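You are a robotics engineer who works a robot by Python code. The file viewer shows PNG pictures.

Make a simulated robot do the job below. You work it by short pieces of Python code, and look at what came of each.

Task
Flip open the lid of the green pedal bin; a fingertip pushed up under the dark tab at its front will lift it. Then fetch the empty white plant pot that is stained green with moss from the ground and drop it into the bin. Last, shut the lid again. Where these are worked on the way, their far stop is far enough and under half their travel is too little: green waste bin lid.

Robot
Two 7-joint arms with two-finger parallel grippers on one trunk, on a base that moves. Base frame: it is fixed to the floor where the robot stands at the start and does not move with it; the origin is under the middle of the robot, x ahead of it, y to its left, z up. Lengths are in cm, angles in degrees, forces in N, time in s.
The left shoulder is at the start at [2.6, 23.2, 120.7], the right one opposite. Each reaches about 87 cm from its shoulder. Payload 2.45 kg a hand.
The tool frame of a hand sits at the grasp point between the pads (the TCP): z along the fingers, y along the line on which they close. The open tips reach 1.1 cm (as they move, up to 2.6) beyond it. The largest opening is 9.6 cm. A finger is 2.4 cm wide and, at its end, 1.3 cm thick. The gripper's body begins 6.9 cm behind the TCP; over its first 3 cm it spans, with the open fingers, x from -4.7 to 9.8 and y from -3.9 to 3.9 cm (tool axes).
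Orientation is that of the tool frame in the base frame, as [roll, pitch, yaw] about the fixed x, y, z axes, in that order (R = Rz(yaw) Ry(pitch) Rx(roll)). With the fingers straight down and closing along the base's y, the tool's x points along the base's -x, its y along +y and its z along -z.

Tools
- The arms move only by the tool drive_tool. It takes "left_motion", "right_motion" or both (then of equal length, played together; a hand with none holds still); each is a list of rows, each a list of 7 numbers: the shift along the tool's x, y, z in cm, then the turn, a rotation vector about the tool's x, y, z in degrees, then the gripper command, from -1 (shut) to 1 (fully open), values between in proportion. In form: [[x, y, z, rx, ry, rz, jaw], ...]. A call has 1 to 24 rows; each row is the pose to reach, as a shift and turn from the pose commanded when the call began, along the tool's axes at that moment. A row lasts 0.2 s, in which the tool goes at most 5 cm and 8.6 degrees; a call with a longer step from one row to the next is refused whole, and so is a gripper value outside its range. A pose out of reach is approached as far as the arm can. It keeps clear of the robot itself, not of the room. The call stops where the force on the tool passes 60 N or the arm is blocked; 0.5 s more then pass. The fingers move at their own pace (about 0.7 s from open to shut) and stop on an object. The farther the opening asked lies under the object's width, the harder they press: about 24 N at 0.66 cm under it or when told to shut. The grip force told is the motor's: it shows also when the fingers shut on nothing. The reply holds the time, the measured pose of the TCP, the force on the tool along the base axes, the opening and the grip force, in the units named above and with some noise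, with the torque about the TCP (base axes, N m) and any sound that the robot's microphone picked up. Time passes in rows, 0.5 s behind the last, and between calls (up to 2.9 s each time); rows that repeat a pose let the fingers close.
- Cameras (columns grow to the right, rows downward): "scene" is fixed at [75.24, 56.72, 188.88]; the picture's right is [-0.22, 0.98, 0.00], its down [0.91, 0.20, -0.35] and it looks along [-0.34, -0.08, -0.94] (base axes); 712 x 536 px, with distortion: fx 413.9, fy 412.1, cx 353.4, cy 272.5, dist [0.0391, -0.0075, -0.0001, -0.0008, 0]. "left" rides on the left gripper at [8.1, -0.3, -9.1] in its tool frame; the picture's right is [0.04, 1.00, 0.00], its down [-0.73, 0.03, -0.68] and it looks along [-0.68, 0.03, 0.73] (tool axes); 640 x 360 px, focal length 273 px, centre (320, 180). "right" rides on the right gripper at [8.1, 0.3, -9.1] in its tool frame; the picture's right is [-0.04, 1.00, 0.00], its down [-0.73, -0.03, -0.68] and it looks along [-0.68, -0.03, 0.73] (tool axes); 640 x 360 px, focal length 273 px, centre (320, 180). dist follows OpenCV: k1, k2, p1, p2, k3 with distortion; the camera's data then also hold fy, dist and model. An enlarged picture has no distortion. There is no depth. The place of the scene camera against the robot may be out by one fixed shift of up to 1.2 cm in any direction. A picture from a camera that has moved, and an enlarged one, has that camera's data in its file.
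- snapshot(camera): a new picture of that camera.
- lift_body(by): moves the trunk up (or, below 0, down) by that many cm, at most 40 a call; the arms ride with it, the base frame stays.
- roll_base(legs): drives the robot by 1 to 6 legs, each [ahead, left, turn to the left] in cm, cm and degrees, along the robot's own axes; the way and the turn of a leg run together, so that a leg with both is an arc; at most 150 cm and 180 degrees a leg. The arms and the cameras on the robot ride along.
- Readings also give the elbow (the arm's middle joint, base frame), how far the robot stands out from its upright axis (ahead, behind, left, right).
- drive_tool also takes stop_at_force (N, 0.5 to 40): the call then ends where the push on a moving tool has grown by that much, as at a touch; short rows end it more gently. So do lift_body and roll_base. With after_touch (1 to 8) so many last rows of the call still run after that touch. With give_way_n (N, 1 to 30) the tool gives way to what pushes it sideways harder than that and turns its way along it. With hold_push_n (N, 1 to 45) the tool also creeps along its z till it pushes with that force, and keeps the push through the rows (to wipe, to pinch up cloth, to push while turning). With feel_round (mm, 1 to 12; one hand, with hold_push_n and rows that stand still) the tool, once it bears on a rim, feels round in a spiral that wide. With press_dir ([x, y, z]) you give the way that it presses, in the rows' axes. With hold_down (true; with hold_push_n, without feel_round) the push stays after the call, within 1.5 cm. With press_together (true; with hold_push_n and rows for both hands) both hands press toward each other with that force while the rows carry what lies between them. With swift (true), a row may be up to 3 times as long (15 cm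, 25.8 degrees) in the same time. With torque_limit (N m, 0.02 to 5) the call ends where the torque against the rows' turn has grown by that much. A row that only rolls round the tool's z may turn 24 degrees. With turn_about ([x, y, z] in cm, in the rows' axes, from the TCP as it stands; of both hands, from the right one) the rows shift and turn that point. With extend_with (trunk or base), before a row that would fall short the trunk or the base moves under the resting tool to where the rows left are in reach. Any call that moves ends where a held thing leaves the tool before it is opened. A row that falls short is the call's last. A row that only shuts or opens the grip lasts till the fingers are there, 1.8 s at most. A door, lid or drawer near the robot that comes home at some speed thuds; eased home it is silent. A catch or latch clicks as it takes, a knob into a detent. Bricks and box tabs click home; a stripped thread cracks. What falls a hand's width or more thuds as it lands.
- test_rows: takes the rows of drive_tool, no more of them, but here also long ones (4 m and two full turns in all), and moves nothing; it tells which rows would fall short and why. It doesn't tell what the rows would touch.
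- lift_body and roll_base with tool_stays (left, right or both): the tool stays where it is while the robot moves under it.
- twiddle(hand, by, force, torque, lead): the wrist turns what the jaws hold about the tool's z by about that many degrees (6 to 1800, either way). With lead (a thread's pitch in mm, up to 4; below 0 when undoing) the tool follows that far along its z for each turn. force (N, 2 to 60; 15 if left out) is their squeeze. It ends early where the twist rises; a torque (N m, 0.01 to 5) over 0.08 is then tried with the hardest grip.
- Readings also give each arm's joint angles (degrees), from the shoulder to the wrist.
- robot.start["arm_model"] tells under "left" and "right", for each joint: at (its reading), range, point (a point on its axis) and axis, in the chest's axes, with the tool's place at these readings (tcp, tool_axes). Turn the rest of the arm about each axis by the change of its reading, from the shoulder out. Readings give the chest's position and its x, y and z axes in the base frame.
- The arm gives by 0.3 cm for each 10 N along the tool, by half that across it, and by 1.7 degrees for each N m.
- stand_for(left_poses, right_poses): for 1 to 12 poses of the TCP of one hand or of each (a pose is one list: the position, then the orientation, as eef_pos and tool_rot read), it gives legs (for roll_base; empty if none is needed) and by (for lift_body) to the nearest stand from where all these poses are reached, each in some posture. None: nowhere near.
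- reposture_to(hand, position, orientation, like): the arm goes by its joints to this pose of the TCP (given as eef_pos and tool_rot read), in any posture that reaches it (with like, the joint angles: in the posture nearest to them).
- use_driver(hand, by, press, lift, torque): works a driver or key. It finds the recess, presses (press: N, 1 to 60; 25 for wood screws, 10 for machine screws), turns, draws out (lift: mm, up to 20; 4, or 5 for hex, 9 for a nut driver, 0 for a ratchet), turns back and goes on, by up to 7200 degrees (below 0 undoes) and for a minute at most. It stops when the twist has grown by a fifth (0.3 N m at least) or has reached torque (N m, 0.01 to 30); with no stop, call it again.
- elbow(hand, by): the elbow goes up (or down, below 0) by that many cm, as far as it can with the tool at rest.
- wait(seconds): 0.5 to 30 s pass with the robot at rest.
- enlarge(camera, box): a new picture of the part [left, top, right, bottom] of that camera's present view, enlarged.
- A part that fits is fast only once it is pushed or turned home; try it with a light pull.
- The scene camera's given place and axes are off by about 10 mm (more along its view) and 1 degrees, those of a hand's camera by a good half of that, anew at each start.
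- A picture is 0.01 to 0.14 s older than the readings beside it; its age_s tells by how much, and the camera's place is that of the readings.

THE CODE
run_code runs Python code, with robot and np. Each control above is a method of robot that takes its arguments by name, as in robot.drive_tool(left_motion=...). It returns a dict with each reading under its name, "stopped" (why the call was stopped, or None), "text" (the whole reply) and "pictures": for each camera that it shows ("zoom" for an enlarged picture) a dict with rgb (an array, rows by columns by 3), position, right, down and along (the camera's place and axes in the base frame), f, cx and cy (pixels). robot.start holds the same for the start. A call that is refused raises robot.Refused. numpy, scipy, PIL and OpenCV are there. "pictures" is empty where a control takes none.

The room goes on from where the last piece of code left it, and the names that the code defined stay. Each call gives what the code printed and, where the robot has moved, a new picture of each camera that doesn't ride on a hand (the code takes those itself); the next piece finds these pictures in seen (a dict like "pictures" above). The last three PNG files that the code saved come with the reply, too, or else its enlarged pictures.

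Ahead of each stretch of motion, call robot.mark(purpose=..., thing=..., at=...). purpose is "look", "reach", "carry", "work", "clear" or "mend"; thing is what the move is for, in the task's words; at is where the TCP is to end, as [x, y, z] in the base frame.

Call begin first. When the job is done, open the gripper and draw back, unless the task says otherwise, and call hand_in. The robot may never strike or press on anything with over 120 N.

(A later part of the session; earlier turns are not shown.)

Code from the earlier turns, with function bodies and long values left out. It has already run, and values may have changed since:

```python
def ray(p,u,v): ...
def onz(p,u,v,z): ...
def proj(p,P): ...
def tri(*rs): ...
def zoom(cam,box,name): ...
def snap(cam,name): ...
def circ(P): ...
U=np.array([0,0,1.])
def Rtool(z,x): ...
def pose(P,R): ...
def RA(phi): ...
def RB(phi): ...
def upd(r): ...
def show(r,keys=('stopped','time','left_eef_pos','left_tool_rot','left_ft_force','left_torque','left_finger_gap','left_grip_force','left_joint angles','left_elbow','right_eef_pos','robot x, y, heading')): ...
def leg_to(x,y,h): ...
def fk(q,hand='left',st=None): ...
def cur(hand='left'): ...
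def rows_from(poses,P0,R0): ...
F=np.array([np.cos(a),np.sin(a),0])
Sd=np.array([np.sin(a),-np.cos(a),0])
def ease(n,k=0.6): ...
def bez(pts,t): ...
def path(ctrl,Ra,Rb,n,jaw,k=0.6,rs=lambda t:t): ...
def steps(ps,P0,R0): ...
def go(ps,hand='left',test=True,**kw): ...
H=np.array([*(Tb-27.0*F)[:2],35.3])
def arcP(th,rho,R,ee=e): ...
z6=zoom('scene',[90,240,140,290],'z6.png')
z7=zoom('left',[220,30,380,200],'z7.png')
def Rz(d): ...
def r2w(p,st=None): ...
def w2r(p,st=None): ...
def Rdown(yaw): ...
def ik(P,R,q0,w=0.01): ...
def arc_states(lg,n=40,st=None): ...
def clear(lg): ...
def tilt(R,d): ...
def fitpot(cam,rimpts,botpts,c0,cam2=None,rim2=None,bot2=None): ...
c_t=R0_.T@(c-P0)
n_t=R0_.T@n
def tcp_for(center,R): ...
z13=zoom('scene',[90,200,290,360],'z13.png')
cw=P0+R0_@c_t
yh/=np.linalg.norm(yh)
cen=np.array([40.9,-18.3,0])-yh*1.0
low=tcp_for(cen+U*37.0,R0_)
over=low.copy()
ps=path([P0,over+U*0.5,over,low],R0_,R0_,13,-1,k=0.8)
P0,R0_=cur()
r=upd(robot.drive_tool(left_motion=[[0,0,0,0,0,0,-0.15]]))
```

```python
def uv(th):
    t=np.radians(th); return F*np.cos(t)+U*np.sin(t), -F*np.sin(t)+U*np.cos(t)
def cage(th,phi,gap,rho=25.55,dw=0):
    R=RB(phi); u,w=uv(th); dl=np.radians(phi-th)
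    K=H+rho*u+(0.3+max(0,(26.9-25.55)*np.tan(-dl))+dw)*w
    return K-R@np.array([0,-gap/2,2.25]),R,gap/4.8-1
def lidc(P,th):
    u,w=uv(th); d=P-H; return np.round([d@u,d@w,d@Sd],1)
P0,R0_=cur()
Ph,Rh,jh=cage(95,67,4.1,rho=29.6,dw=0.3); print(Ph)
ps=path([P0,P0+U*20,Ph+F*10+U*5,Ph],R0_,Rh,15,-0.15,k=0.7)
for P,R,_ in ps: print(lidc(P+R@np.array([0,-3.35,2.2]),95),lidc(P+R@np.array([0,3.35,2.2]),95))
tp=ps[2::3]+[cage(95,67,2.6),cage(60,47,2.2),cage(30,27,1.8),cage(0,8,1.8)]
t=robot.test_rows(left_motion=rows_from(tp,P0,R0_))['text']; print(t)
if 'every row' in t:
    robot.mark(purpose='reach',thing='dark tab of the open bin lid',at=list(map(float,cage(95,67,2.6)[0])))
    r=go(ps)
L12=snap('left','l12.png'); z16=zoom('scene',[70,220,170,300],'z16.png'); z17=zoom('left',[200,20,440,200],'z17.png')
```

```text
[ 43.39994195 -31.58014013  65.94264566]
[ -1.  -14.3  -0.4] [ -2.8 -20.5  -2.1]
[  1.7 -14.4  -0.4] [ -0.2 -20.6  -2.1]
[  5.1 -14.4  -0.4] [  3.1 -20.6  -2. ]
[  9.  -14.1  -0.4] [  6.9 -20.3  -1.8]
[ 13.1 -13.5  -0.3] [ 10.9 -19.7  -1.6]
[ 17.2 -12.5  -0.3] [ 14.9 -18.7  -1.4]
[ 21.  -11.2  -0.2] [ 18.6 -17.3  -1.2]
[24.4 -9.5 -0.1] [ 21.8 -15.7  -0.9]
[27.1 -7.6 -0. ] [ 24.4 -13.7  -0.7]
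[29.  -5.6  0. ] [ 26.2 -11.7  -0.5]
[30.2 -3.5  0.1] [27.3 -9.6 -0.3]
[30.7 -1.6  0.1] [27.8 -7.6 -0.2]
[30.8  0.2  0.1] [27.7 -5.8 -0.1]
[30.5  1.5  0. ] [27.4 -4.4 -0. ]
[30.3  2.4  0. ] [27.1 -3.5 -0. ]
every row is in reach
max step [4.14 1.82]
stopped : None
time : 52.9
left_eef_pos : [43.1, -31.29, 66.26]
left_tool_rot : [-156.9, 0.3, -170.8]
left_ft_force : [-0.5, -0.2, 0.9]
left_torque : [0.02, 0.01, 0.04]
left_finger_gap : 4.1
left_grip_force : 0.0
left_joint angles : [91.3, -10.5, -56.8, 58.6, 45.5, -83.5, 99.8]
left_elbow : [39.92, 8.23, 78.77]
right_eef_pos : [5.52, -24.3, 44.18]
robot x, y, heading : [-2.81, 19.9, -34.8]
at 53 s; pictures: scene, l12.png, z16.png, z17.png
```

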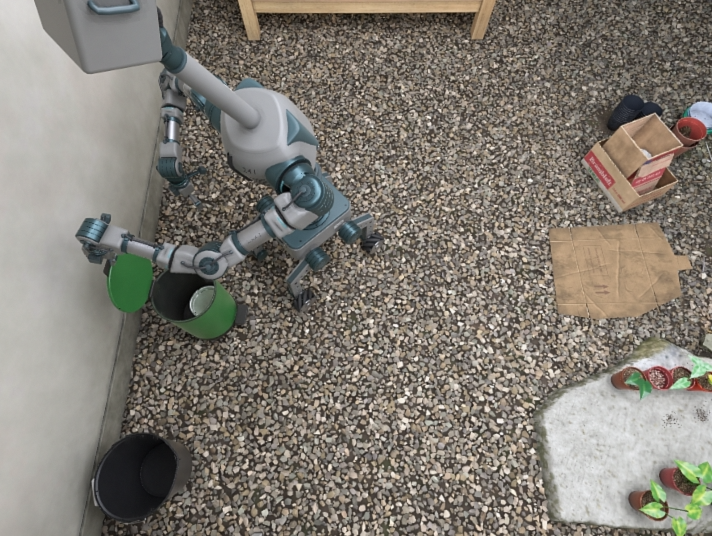

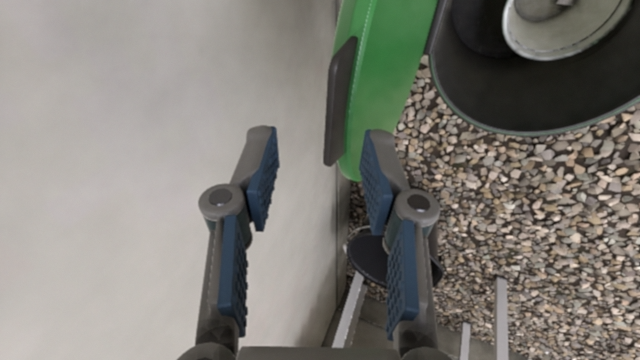

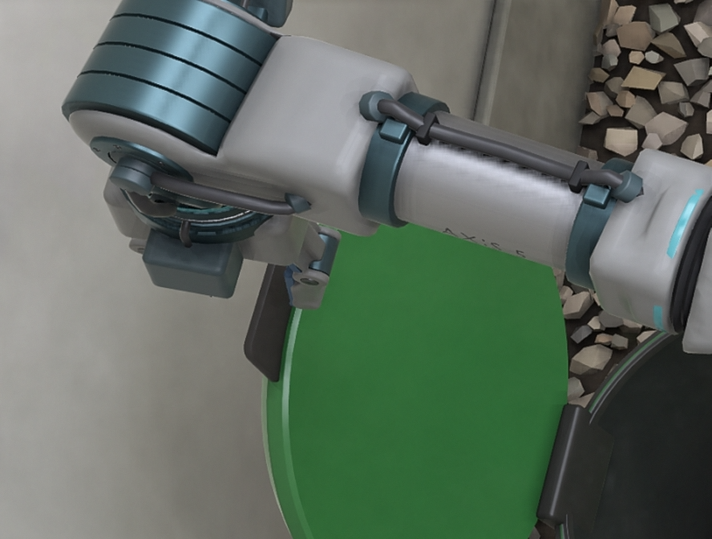

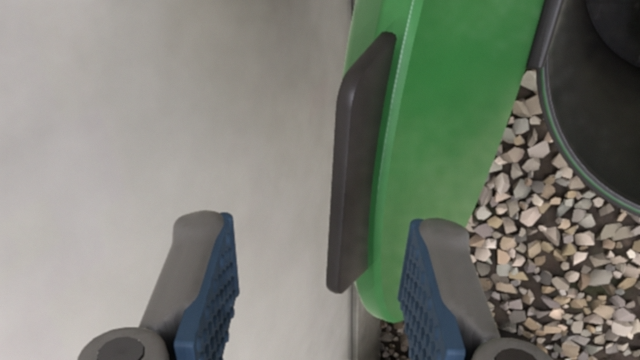

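```python
for nm,a_,b_ in(('near',(294,148),(346,76)),('far',(231,350),(333,291))):
    P,er=tri(ray(z6,*a_),ray(z17,*b_)); print(nm,P,er,lidc(P,95))
P,er=tri(ray(z7,243,84),ray(z17,352,76)); print(P,er,lidc(P,95))
P,er=tri(ray(z7,369,58),ray(z17,396,36)); print('root',P,er,lidc(P,95))
u,w=uv(95); print(proj(z17,[H+26.9*u+s*Sd for s in(-3.4,0,3.4)]).round(0))
P0,R0_=cur(); print(proj(z17,[P0+R0_@np.array([1.2,s*2.05,2.2]) for s in(-1,1)]).round(0))
# fit hinge from hand camera: hinge block end
print(lidc(P0+R0_@np.array([0,-2.05,2.2]),95),lidc(P0+R0_@np.array([0,2.05,2.2]),95))
```

```text
near [ 39.67173059 -33.01302711  62.46966547] [0.05, 0.05] [27.2 -0.4 -3.9]
far [ 46.17077517 -32.07835864  62.32735758] [0.08, 0.08] [27.1 -0.3  2.7]
[ 40.02180503 -33.08849332  61.74690442] [0.08, 0.08] [26.5 -0.2 -3.6]
root [ 39.58302168 -32.88392013  59.25321142] [0.01, 0.01] [24.  -0.3 -4. ]
[[337.  90.]
 [329. 212.]
 [323. 302.]]
[[237. 206.]
 [412. 213.]]
[29.9  0.9 -0.2] [28.  -2.7 -0.2]
at 53 s; pictures: none, as the robot has not moved
```

```python
H=H-0.35*Sd
def phi_of(th): return float(np.interp(th,[0,30,60,94.2],[8,27,47,67]))
def gap_of(th): return float(np.interp(th,[30,94.2],[1.9,3.0]))
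P0,R0_=cur()
Pi,Ri,ji=cage(94.2,67,3.0,dw=0.35)
ps=[(P0+(Pi-P0)*t,Ri,ji) for t in (0.25,0.6,0.9,1.0)]
ps+=[cage(t,phi_of(t),gap_of(t)) for t in (93,90.5,87,82.5,77.5,72,66.5,61,55.5,50,44.5,39,34,29,24.5,20.5,17,14.5,13)]
robot.mark(purpose='work',thing='lid of the green pedal bin, eased shut by its tab',at=list(map(float,cage(0,8,1.9)[0])))
r=go(ps)
L13=snap('left','l13.png'); z18=zoom('scene',[120,230,280,350],'z18.png'); z19=zoom('left',[200,20,440,200],'z19.png')
```

```text
max step [2.58 3.67]
stopped : None
time : 58.6
left_eef_pos : [38.48, -3.75, 40.76]
left_tool_rot : [-106.1, 0.0, -171.3]
left_ft_force : [0.6, 0.6, -0.8]
left_torque : [0.03, 0.02, -0.01]
left_finger_gap : 1.99
left_grip_force : 0.4
left_joint angles : [24.1, 30.4, -48.3, 94.6, 2.4, 2.0, 108.1]
left_elbow : [29.46, 44.64, 59.61]
right_eef_pos : [5.53, -24.29, 44.18]
robot x, y, heading : [-2.81, 19.9, -34.8]
at 59 s; pictures: scene, l13.png, z18.png, z19.png
```

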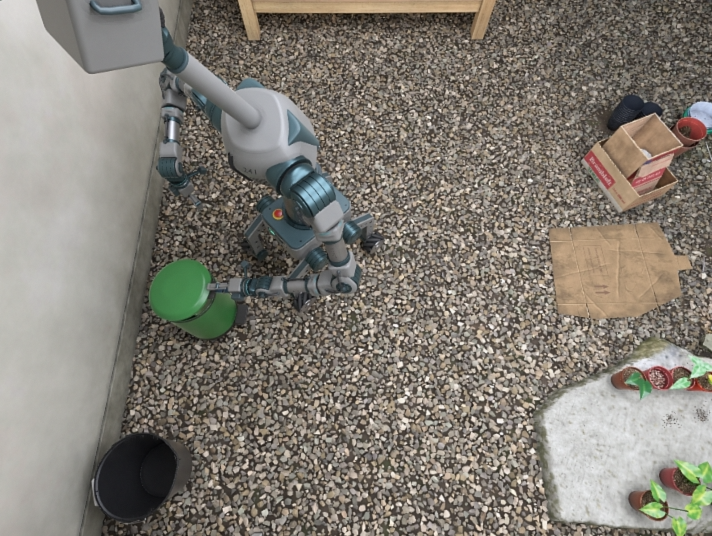

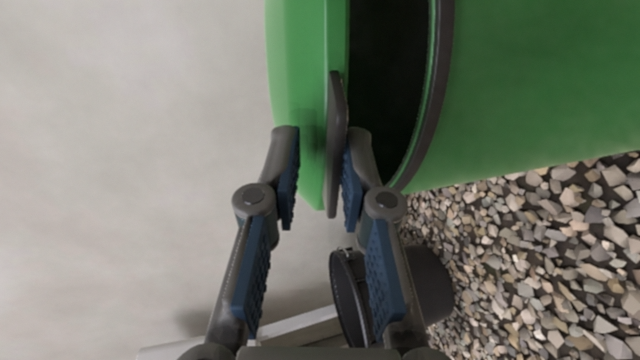

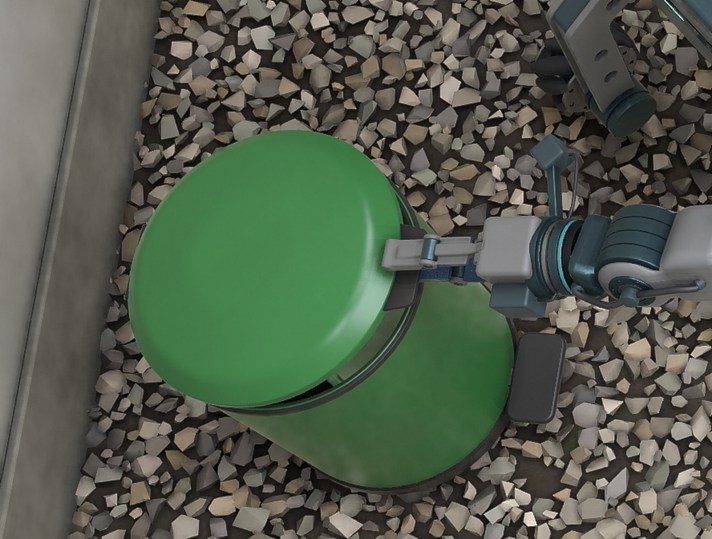

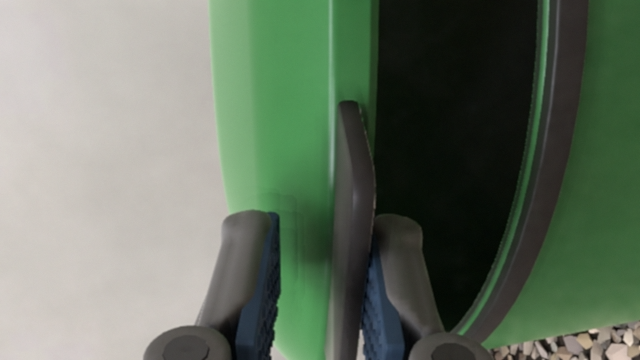

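```python
ps=[cage(t,phi_of(t),1.95,rho=25.7) for t in (11.8,10,8.2,6.5,5,3.8,2.8,1.9,1.1,0.5)]
robot.mark(purpose='work',thing='lid of the green pedal bin, eased shut by its tab',at=list(map(float,ps[-1][0])))
r=go(ps,stop_at_force=5); print([l for l in r['text'].split('\n') if 'heard' in l])
L14=snap('left','l14.png'); z20=zoom('scene',[120,230,280,350],'z20.png'); z21=zoom('left',[200,20,440,200],'z21.png')
```

```text
max step [0.85 1.14]
stopped : None
time : 61.5
left_eef_pos : [38.71, -2.81, 35.37]
left_tool_rot : [-98.4, -0.3, -170.8]
left_ft_force : [-0.7, 0.9, 0.5]
left_torque : [0.02, 0.0, -0.02]
left_finger_gap : 1.99
left_grip_force : 0.0
left_joint angles : [23.0, 22.8, -44.7, 74.6, -2.5, 24.3, 107.7]
left_elbow : [26.54, 41.95, 57.65]
right_eef_pos : [5.52, -24.29, 44.18]
robot x, y, heading : [-2.81, 19.9, -34.8]
[]
at 62 s; pictures: scene, l14.png, z20.png, z21.png
```

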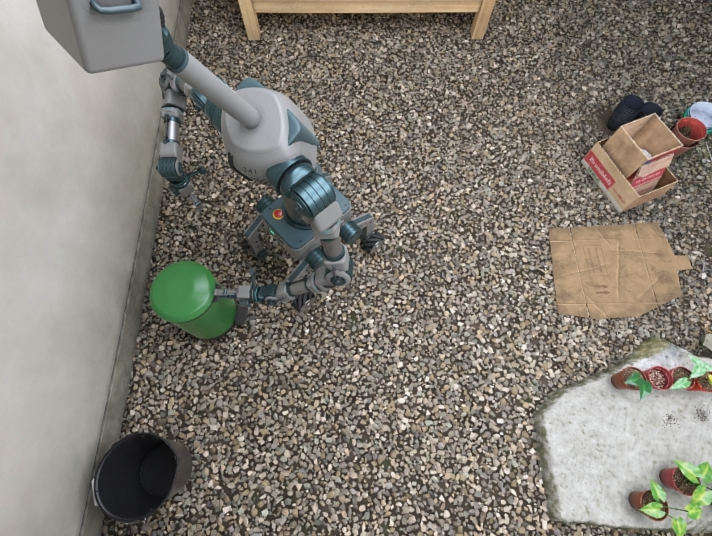

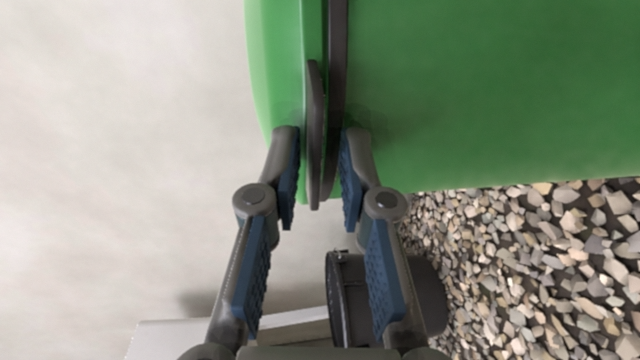

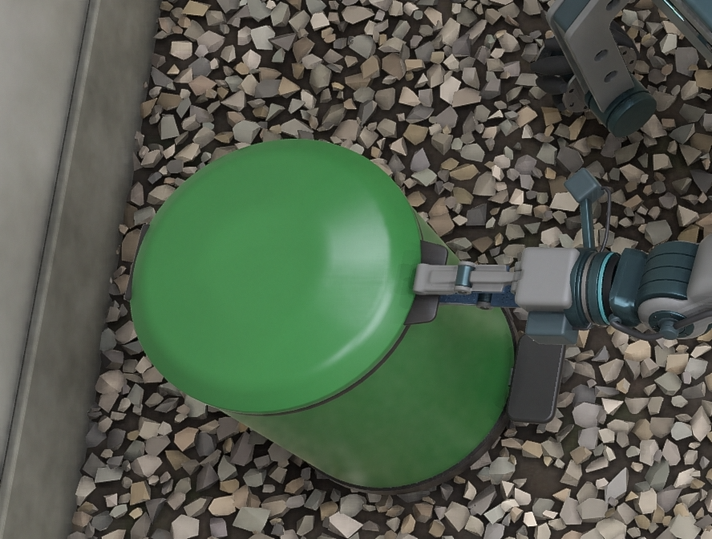

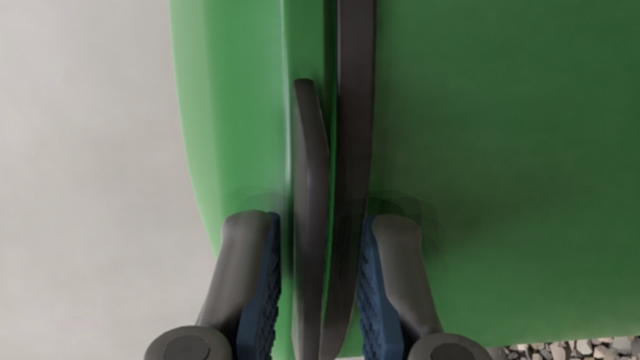

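```python
P0,R0_=cur(); j0=1.95/4.8-1
Pe=P0+F*14+U*10
ps=path([P0,P0+F*11+U*0.6,Pe],R0_,RB(20),9,lambda t:j0 if t<0.2 else 1.0,k=0.7,rs=lambda t:(t-0.2)/0.8)
robot.mark(purpose='clear',thing='shut lid of the green pedal bin',at=list(map(float,Pe)))
r=go(ps); print([l for l in r['text'].split('\n') if 'heard' in l])
L15=snap('left','l15.png'); z22=zoom('scene',[130,230,280,360],'z22.png'); z23=zoom('scene',[520,70,712,420],'z23.png')
for nm,q in (('tab far',(409,297)),('tab near',(421,228))): print(nm,onz(z22,*q,35.7).round(1))
```

```text
max step [2.58 2.17]
stopped : None
time : 63.9
left_eef_pos : [36.64, 11.08, 45.24]
left_tool_rot : [-110.2, 0.0, -171.0]
left_ft_force : [0.8, 0.1, -0.2]
left_torque : [0.02, 0.03, -0.05]
left_finger_gap : 9.55
left_grip_force : 0.1
left_joint angles : [0.1, 49.3, -33.4, 116.0, 4.1, 2.7, 108.2]
left_elbow : [27.68, 57.77, 67.46]
right_eef_pos : [5.53, -24.27, 44.2]
robot x, y, heading : [-2.81, 19.9, -34.8]
[]
tab far [41.9 -3.5 35.7]
tab near [35.2 -4.6 35.7]
at 64 s; pictures: scene, l15.png, z22.png, z23.png
```

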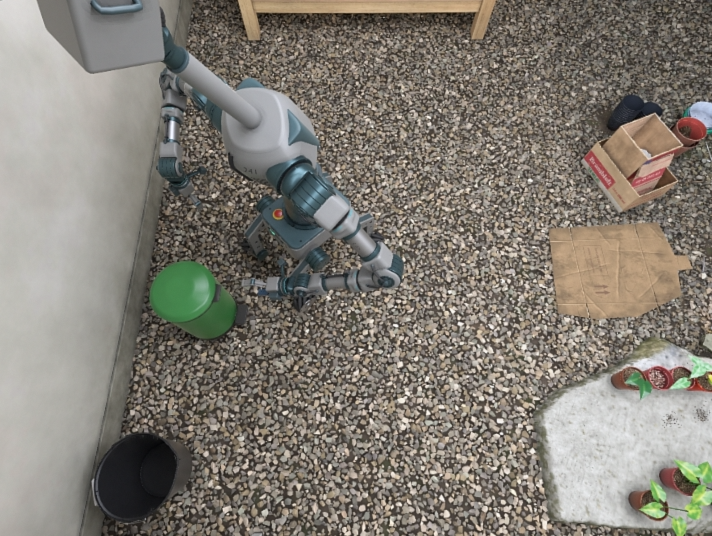

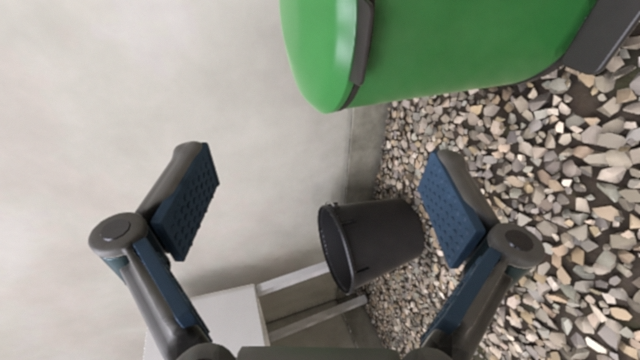

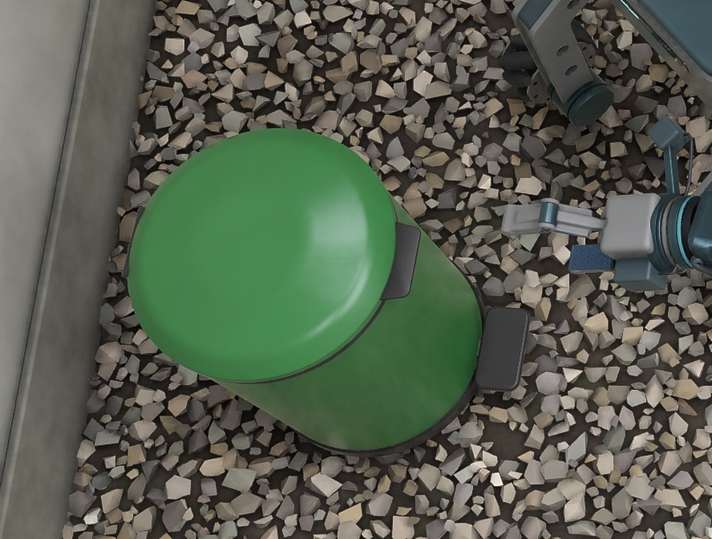

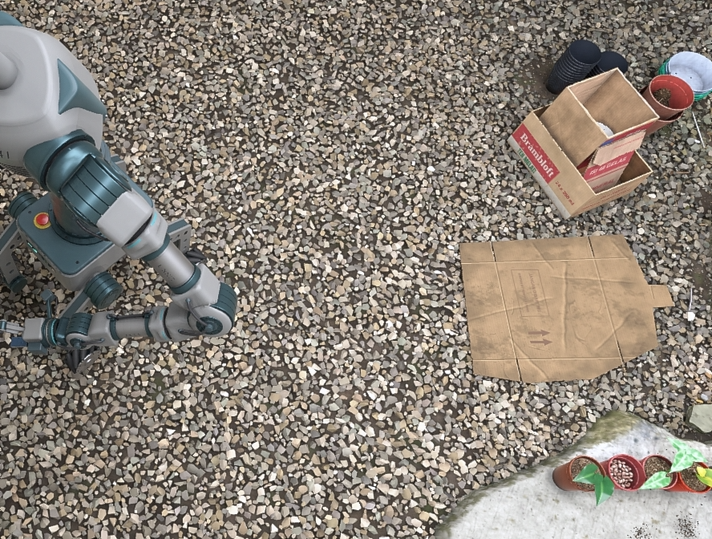

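Request:
hand_in()

```text
Handed in.
```

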